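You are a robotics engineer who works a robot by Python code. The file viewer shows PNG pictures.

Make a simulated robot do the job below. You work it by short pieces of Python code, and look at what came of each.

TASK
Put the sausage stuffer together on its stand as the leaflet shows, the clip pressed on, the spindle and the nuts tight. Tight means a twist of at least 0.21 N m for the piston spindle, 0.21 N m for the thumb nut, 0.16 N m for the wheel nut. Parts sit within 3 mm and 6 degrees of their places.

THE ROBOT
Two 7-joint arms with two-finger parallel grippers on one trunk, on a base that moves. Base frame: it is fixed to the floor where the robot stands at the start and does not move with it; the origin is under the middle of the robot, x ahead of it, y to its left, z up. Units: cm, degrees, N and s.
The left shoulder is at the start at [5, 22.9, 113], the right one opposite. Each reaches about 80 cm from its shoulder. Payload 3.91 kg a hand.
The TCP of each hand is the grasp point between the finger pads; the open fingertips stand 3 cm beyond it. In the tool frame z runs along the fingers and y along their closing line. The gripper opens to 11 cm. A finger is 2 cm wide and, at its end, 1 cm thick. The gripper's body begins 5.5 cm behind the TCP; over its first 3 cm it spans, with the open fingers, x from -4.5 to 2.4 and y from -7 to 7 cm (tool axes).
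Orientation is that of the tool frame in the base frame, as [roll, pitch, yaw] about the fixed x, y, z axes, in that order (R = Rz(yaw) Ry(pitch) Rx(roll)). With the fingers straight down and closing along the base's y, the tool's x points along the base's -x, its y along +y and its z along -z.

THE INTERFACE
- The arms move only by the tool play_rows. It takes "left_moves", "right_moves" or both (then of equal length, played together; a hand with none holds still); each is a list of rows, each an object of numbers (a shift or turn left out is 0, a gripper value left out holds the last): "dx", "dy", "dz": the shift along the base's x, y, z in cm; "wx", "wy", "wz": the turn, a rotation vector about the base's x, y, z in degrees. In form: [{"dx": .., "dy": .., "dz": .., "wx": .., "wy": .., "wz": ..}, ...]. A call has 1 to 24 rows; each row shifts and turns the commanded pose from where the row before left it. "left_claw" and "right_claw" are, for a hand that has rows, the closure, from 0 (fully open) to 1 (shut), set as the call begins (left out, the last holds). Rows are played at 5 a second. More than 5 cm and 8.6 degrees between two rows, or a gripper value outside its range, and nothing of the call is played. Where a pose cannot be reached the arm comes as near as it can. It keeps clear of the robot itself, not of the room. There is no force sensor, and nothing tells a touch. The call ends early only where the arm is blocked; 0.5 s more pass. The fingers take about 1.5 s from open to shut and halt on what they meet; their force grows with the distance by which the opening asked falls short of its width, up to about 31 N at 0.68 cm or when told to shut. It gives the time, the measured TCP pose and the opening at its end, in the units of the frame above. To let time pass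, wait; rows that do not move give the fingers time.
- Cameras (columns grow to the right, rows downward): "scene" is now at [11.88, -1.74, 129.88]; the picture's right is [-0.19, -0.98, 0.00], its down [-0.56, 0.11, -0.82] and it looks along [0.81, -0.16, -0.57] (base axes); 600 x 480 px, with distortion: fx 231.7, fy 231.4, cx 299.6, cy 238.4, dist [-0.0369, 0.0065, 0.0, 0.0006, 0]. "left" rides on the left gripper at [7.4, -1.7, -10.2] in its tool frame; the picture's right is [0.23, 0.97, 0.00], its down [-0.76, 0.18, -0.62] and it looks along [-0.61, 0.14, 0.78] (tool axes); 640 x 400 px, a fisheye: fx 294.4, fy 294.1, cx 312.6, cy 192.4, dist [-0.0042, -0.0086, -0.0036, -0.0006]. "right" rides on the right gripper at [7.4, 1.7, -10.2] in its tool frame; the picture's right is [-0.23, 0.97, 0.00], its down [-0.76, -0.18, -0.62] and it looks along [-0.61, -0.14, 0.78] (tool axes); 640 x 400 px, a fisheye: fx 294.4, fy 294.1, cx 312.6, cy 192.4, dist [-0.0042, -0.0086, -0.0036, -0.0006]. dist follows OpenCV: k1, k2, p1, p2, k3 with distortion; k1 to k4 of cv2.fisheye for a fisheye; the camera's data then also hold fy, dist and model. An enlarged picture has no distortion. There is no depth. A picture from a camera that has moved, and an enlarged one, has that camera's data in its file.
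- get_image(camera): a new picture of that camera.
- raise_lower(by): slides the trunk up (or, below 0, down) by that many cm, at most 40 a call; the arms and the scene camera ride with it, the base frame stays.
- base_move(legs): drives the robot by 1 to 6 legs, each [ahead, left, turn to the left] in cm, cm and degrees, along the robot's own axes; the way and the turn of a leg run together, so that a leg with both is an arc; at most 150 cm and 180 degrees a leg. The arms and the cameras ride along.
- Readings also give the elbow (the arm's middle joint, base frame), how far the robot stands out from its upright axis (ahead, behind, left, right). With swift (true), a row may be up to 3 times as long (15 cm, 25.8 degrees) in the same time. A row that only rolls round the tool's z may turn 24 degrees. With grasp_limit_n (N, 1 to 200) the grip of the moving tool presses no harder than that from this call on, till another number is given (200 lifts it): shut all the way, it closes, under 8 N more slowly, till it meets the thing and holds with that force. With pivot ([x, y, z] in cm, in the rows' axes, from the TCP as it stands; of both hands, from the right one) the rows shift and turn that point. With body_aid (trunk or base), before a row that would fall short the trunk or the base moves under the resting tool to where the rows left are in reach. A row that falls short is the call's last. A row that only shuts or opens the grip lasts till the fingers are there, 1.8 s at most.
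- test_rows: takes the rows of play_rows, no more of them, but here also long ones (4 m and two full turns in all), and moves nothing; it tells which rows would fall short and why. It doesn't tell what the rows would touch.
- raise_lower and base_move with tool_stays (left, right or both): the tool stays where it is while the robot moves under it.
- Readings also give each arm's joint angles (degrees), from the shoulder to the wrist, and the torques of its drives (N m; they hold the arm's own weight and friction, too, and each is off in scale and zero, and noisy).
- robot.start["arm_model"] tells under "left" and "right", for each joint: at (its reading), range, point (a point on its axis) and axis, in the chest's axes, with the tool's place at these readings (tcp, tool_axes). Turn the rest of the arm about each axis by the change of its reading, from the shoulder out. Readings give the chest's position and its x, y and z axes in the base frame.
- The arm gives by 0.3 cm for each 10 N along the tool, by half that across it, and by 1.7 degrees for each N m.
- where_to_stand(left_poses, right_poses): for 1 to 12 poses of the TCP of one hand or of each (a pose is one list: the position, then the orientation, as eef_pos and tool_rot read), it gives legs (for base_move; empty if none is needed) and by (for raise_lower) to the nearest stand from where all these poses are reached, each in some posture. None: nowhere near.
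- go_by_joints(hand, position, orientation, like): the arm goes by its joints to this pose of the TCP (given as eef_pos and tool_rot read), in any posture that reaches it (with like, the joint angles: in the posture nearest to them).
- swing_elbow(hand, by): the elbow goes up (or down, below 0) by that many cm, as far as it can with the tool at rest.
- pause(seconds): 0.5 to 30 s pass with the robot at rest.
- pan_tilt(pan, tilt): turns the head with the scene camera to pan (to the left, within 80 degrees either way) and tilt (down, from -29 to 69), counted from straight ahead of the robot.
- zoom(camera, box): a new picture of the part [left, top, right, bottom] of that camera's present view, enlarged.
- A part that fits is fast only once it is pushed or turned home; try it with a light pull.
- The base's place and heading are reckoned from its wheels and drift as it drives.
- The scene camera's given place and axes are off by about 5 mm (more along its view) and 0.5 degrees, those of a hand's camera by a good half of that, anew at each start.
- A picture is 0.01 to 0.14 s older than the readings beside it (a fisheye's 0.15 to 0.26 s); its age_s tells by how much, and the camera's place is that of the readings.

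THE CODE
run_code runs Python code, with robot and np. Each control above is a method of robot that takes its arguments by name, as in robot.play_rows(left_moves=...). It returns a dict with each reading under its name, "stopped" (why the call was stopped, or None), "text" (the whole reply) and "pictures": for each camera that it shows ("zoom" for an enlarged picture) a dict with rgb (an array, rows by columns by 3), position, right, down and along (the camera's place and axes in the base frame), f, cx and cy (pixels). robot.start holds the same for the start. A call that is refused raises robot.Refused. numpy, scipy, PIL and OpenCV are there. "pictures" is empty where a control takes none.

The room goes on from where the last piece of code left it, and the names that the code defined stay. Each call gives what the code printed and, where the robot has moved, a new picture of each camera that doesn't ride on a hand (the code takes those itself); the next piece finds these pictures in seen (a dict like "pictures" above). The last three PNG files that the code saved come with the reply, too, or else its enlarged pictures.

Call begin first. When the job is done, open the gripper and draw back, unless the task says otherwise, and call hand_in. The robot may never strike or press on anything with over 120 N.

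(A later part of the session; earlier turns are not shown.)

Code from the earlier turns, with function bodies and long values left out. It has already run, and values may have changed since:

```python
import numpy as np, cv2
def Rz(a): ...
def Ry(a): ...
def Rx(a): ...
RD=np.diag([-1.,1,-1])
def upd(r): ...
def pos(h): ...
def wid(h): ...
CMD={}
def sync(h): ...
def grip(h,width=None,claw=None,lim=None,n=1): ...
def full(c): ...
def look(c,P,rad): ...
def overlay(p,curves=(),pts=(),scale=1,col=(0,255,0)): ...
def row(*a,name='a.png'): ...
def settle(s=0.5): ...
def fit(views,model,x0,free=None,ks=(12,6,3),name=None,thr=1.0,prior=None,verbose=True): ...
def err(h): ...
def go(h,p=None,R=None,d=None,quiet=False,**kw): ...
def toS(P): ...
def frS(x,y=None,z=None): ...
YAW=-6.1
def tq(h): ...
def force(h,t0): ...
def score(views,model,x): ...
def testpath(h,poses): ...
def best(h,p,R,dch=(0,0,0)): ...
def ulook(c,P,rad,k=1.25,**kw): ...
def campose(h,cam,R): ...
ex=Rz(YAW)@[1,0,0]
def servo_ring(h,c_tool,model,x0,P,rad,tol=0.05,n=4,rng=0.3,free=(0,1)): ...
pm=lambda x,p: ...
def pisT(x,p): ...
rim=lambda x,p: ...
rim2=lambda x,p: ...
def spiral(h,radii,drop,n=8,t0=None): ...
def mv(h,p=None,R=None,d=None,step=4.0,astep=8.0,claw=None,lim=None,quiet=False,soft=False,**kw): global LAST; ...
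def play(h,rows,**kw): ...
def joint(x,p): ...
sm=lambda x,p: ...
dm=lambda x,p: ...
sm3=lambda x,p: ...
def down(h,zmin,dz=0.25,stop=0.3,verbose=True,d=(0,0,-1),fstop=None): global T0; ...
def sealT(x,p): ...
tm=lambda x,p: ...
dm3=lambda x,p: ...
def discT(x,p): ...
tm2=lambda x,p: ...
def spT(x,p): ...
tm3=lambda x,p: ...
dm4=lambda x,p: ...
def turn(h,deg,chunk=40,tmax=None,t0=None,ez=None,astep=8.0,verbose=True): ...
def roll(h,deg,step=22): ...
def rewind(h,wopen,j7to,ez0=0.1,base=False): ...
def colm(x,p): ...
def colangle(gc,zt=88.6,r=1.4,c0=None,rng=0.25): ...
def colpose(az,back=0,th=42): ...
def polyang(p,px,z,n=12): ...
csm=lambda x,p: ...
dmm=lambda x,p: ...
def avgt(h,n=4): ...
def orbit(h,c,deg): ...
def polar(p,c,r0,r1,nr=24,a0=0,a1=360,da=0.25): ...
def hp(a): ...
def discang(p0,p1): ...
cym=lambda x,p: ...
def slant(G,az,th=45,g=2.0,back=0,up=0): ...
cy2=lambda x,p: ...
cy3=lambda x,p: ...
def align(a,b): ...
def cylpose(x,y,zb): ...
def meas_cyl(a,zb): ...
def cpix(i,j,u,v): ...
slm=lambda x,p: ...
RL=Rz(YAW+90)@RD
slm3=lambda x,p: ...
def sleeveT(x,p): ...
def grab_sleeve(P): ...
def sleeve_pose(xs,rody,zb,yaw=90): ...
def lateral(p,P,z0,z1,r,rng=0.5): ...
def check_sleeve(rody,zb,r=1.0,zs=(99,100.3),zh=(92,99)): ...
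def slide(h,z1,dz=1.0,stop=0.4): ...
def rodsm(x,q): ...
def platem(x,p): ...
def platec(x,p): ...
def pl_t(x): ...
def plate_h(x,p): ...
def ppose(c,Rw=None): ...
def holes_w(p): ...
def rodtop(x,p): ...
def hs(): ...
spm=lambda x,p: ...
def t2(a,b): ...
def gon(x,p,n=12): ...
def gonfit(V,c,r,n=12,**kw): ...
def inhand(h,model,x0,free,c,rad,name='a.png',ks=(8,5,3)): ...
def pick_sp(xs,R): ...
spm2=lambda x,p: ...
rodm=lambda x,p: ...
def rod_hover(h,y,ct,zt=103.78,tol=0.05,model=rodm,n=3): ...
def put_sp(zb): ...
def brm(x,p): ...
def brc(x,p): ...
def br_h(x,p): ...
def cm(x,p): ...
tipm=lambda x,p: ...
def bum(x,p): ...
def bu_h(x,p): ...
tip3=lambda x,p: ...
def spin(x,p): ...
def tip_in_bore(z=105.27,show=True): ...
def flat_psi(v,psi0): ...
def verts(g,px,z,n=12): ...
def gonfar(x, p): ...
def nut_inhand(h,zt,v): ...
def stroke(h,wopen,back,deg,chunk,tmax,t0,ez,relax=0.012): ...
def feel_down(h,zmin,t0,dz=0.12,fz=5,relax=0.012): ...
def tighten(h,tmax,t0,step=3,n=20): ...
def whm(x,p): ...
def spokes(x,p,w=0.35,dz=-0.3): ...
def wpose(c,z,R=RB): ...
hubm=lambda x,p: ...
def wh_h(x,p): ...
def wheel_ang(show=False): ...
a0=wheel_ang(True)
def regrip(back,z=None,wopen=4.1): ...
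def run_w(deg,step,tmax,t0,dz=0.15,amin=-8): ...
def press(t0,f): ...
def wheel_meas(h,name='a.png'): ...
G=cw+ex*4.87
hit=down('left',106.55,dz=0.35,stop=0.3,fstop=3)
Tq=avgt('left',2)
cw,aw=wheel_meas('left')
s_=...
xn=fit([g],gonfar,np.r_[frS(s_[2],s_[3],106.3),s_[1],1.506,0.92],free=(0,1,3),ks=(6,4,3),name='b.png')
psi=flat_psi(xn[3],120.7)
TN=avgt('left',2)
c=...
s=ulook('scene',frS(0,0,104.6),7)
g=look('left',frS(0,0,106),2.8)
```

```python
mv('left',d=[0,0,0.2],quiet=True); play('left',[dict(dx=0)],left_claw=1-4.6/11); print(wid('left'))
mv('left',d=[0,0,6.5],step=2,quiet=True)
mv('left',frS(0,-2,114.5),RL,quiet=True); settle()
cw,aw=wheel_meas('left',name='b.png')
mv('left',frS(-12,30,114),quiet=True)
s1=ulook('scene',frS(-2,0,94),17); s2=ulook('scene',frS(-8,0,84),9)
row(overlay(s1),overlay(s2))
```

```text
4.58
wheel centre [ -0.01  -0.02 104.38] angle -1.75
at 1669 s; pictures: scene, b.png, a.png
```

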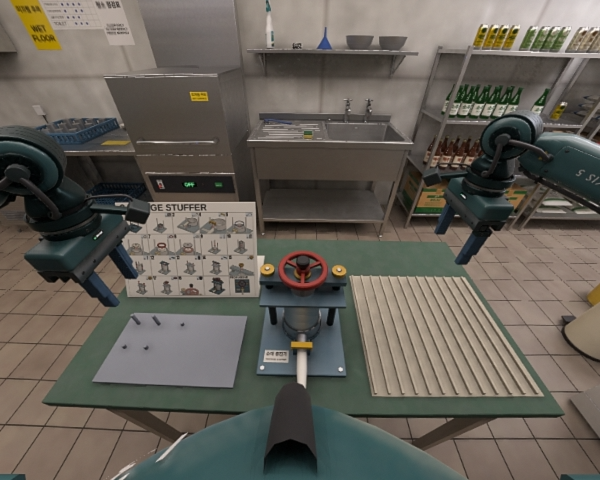

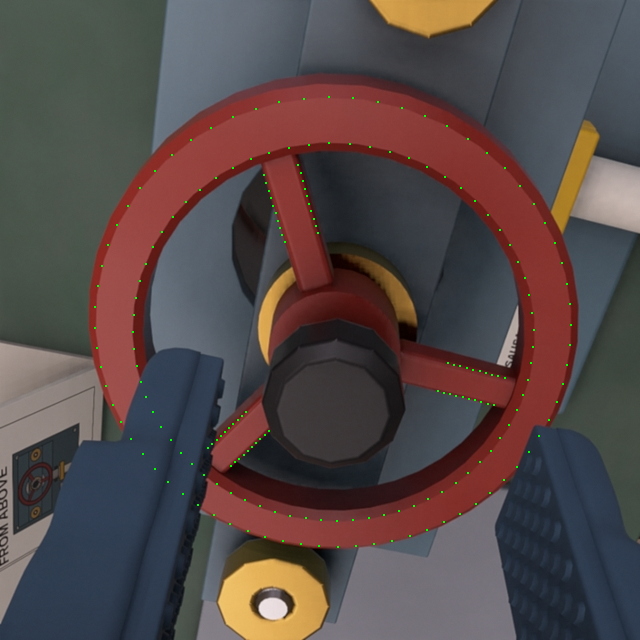

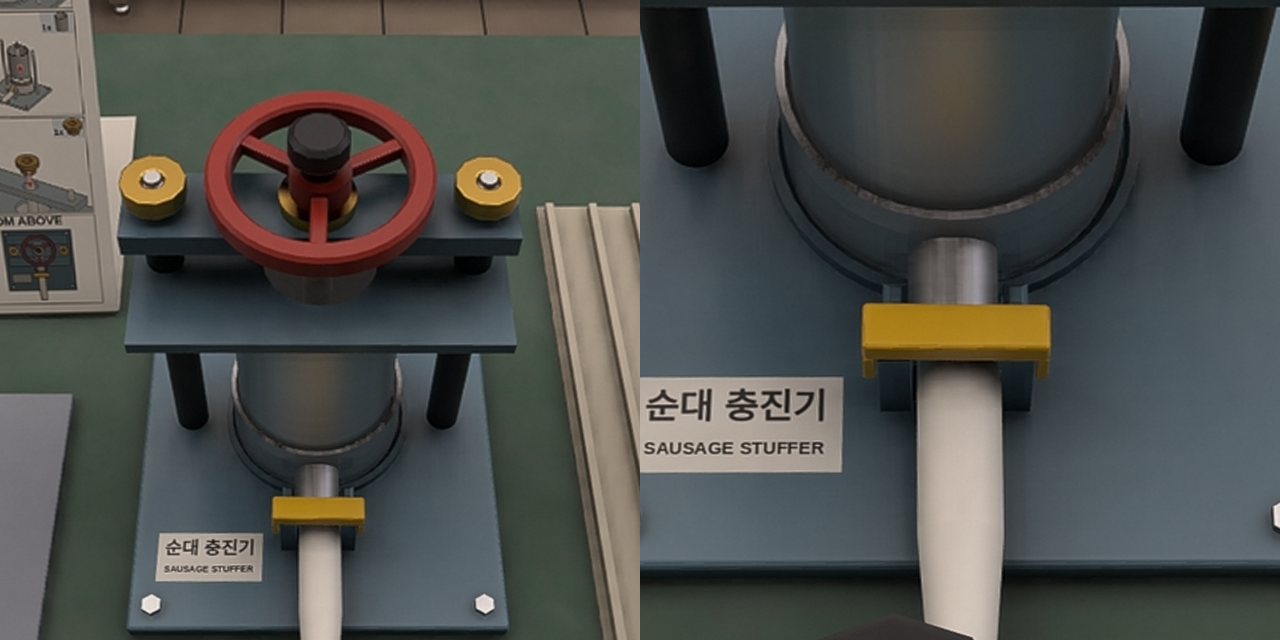

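```python
Rv=Rz(YAW+50)@Ry(-65)@RD
cam=frS(-19,-23,102.5)
pv=campose('right',cam,Rv); pv=pv[0] if isinstance(pv,tuple) else pv
print(toS(pv), toS(pv+Rv@[0,0,3]), toS(pv+Rv@[0,0,-25]))
testpath('right',[(frS(-8,-24,114),Rz(YAW)@RD),(pv+[0,0,3],Rv),(pv,Rv)])
print(best('right',pv,Rv))
```

```text
[ -9.75 -14.62 104.9 ] [ -8.   -12.53 103.63] [-24.31 -31.97 115.46]
7 right hand would fall short: row 6 (row 6: joint 4 at its end (1 is at the shoulder); short by 3.8 cm and 27.0 degrees; another posture of the arm reaches the last pose; with body_aid the robot looks for a place from which the rows are in reach)
(4.198207324789649, array([ 16.4 ,  78.54, -44.93, 139.8 ,  34.13, -18.29,  29.62]), array([ 33.61, -63.71, 118.5 ]))
at 1669 s; pictures: scene
```

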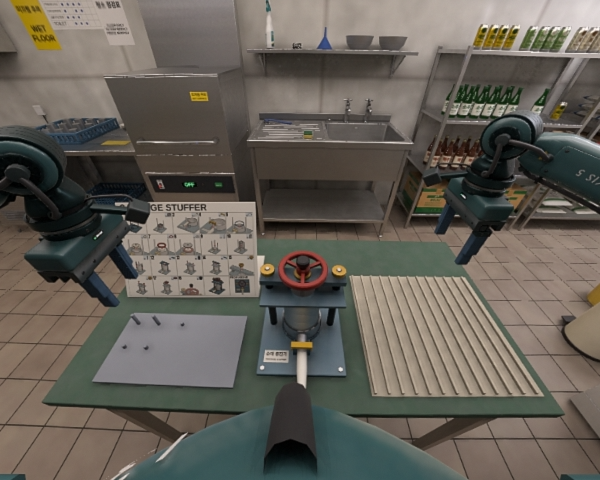

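```python
for az,th,cam in [(90,60,(-6,-30,103)),(110,60,(12,-30,103)),(80,55,(-10,-28,103)),(90,65,(-12,-28,103))]:
    Rv=Rz(YAW+az)@Ry(-th)@RD
    pv=campose('right',frS(*cam),Rv); pv=pv[0] if isinstance(pv,tuple) else pv
    print(az,th,toS(pv+Rv@[0,0,3]))
    testpath('right',[(frS(0,-30,114),Rz(YAW)@RD),(frS(0,-28,114),Rz(YAW+40)@Ry(-20)@RD),(pv+[0,0,3],Rv),(pv,Rv)])
```

```text
90 60 [ -4.3  -14.87 102.81]
8 right hand would fall short: row 5, 6, 7, 8 (row 5: joint 7 at its end (1 is at the shoulder); short by 0.1 cm and 5.0 degrees; another posture of the arm reaches the last pose; with body_aid the robot looks for a place from which the rows are in reach)
110 60 [  8.42 -15.2  102.81]
8 right hand would fall short: row 5, 6, 7, 8 (row 5: joint 7 at its end (1 is at the shoulder); short by 0.1 cm and 5.0 degrees; another posture of the arm reaches the last pose; with body_aid the robot looks for a place from which the rows are in reach)
80 55 [ -5.71 -13.47 101.49]
8 right hand would fall short: row 5, 6, 7, 8 (row 5: joint 7 at its end (1 is at the shoulder); short by 0.1 cm and 5.0 degrees; another posture of the arm reaches the last pose; with body_aid the robot looks for a place from which the rows are in reach)
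90 65 [-10.3  -12.91 104.13]
8 right hand would fall short: row 5, 6, 7, 8 (row 5: joint 7 at its end (1 is at the shoulder); short by 0.1 cm and 5.0 degrees; another posture of the arm reaches the last pose; with body_aid the robot looks for a place from which the rows are in reach)
at 1669 s; pictures: scene
```

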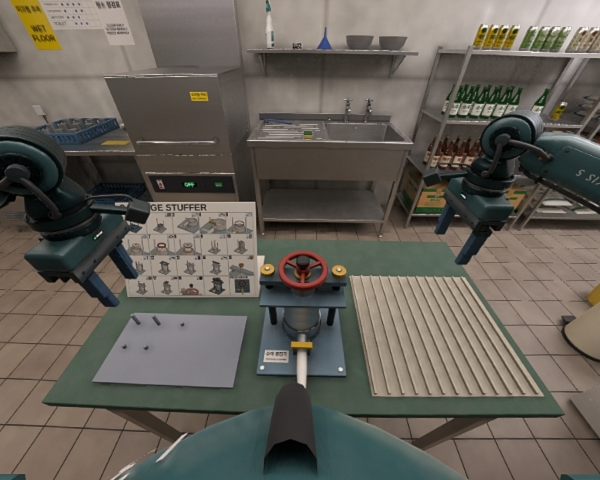

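```python
grip('left',claw=0); grip('right',claw=0)
mv('right',frS(-12,-30,122),quiet=True); mv('left',frS(-12,30,122),quiet=True)
r=robot.base_move(legs=[[-28,0,0]]); upd(r); print(r['stopped']); sync('left'); sync('right')
print(toS(pos('left')),toS(pos('right')))
r=robot.raise_lower(by=-30); upd(r); print(r['stopped']); sync('left'); sync('right')
r=robot.pan_tilt(pan=0,tilt=12); upd(r)
s=full('scene'); print(s['position'])
s1=ulook('scene',frS(0,0,101.5),9); s2=ulook('scene',frS(-4,0,90),14)
row(overlay(s1),overlay(s2))
```

```text
left width 11.01
right width 10.96
None
[-41.16  29.69 121.99] [-40.89 -30.32 121.97]
None
[ 13.91  -9.26 116.1 ]
at 1681 s; pictures: scene, a.png
```

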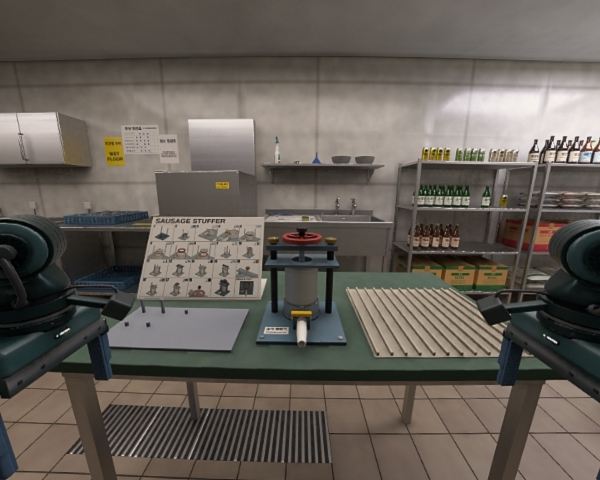

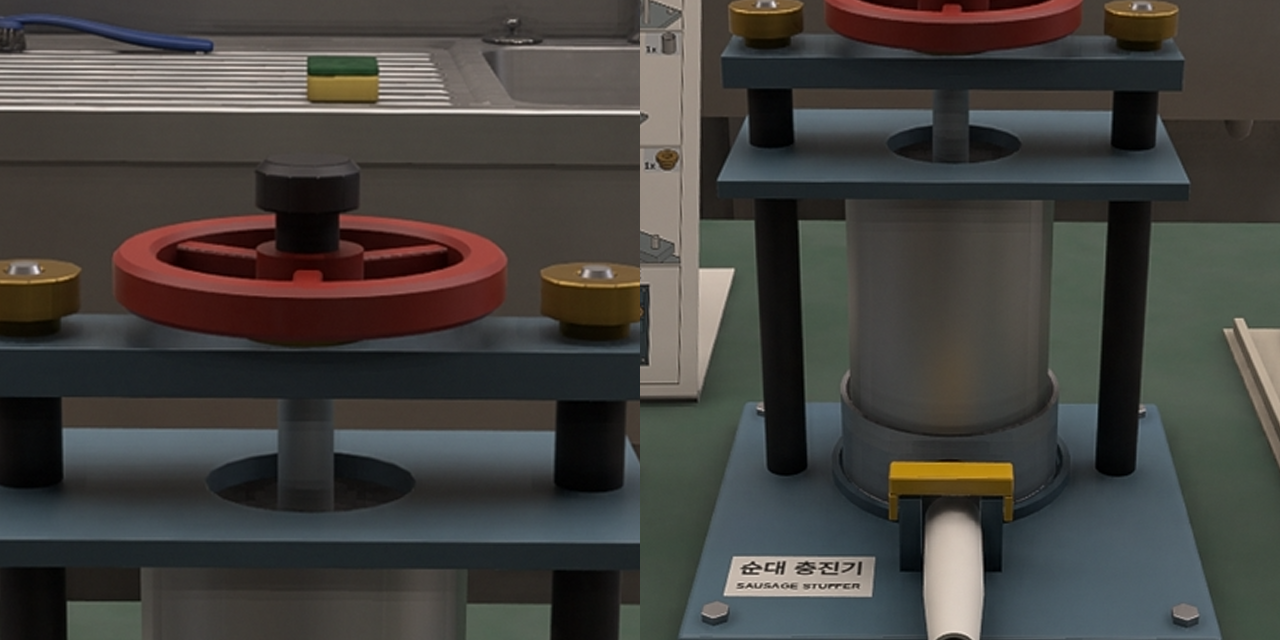

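```python
mv('right',d=[0,0,10],quiet=True); mv('left',d=[0,0,10],quiet=True)
r=robot.raise_lower(by=-13); upd(r); print(r['stopped']); sync('left'); sync('right')
s=full('scene'); print(s['position'])
s1=ulook('scene',frS(0,0,101),10.5)
r=robot.raise_lower(by=-6); upd(r); print(r['stopped']); sync('left'); sync('right')
s2=ulook('scene',frS(0,0,99),10.5); print(s2['position'])
row(overlay(s1),overlay(s2))
```

```text
None
[ 13.9   -9.26 102.79]
None
[13.91 -9.26 98.72]
at 1686 s; pictures: scene, a.png
```

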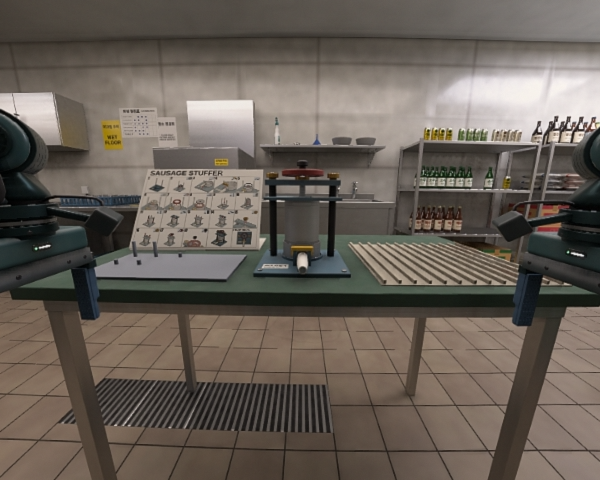

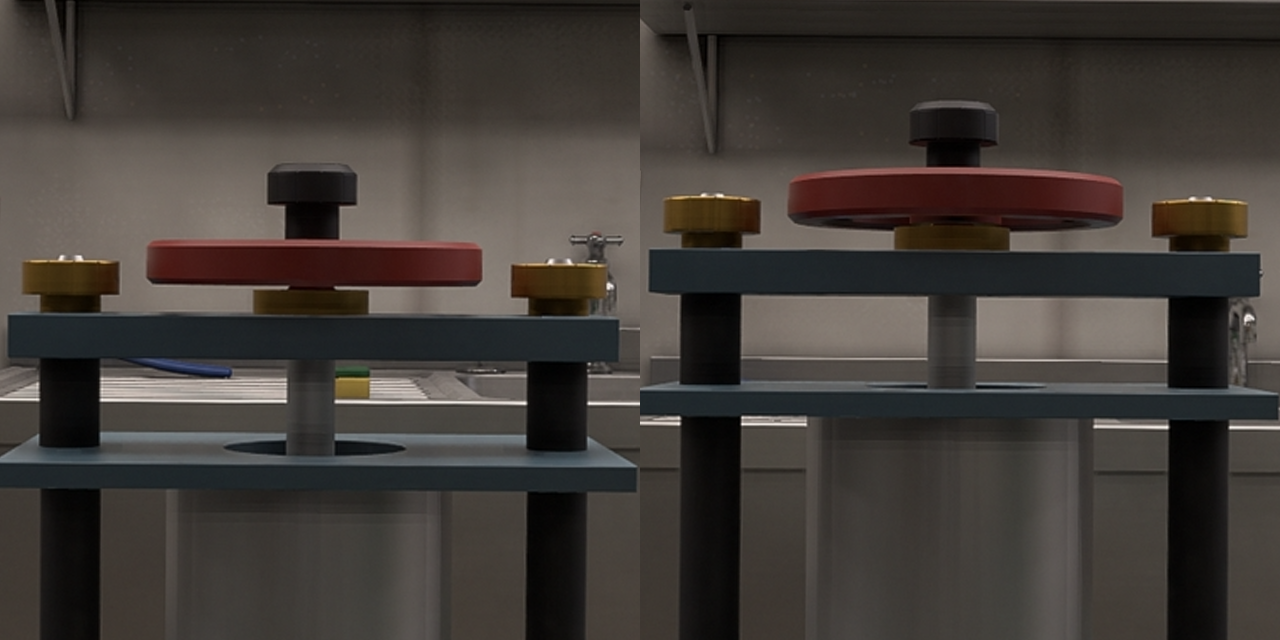

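```python
r=robot.raise_lower(by=32); upd(r); print(r['stopped']); sync('left'); sync('right')
r=robot.pan_tilt(pan=0,tilt=28); upd(r)
upd(robot.pause(seconds=3))
print(wid('left'),wid('right'),toS(pos('left')),toS(pos('right')))
s=ulook('scene',frS(-2,0,93),18); row(overlay(s))
```

```text
None
11.01 10.96 [-41.13  29.75 116.53] [-40.89 -30.16 116.38]
at 1695 s; pictures: scene, a.png
```

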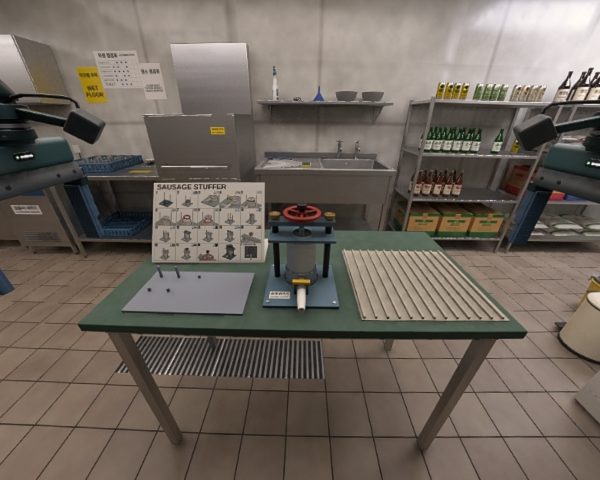

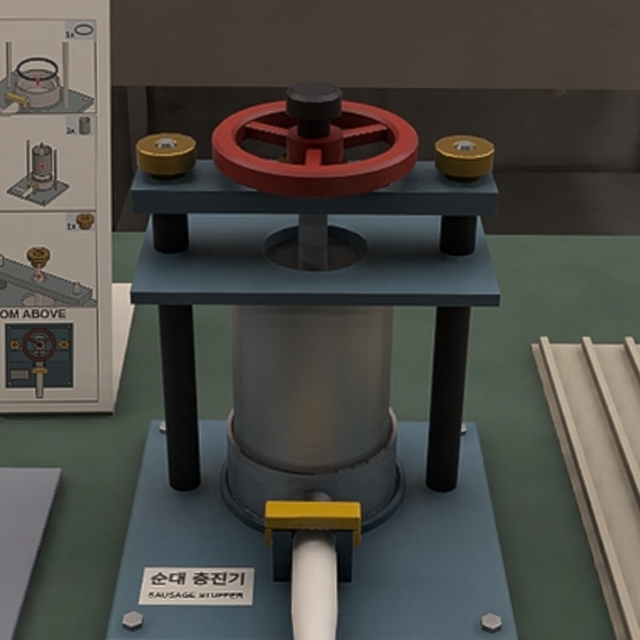

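Request:
hand_in()

```text
Handed in.
```

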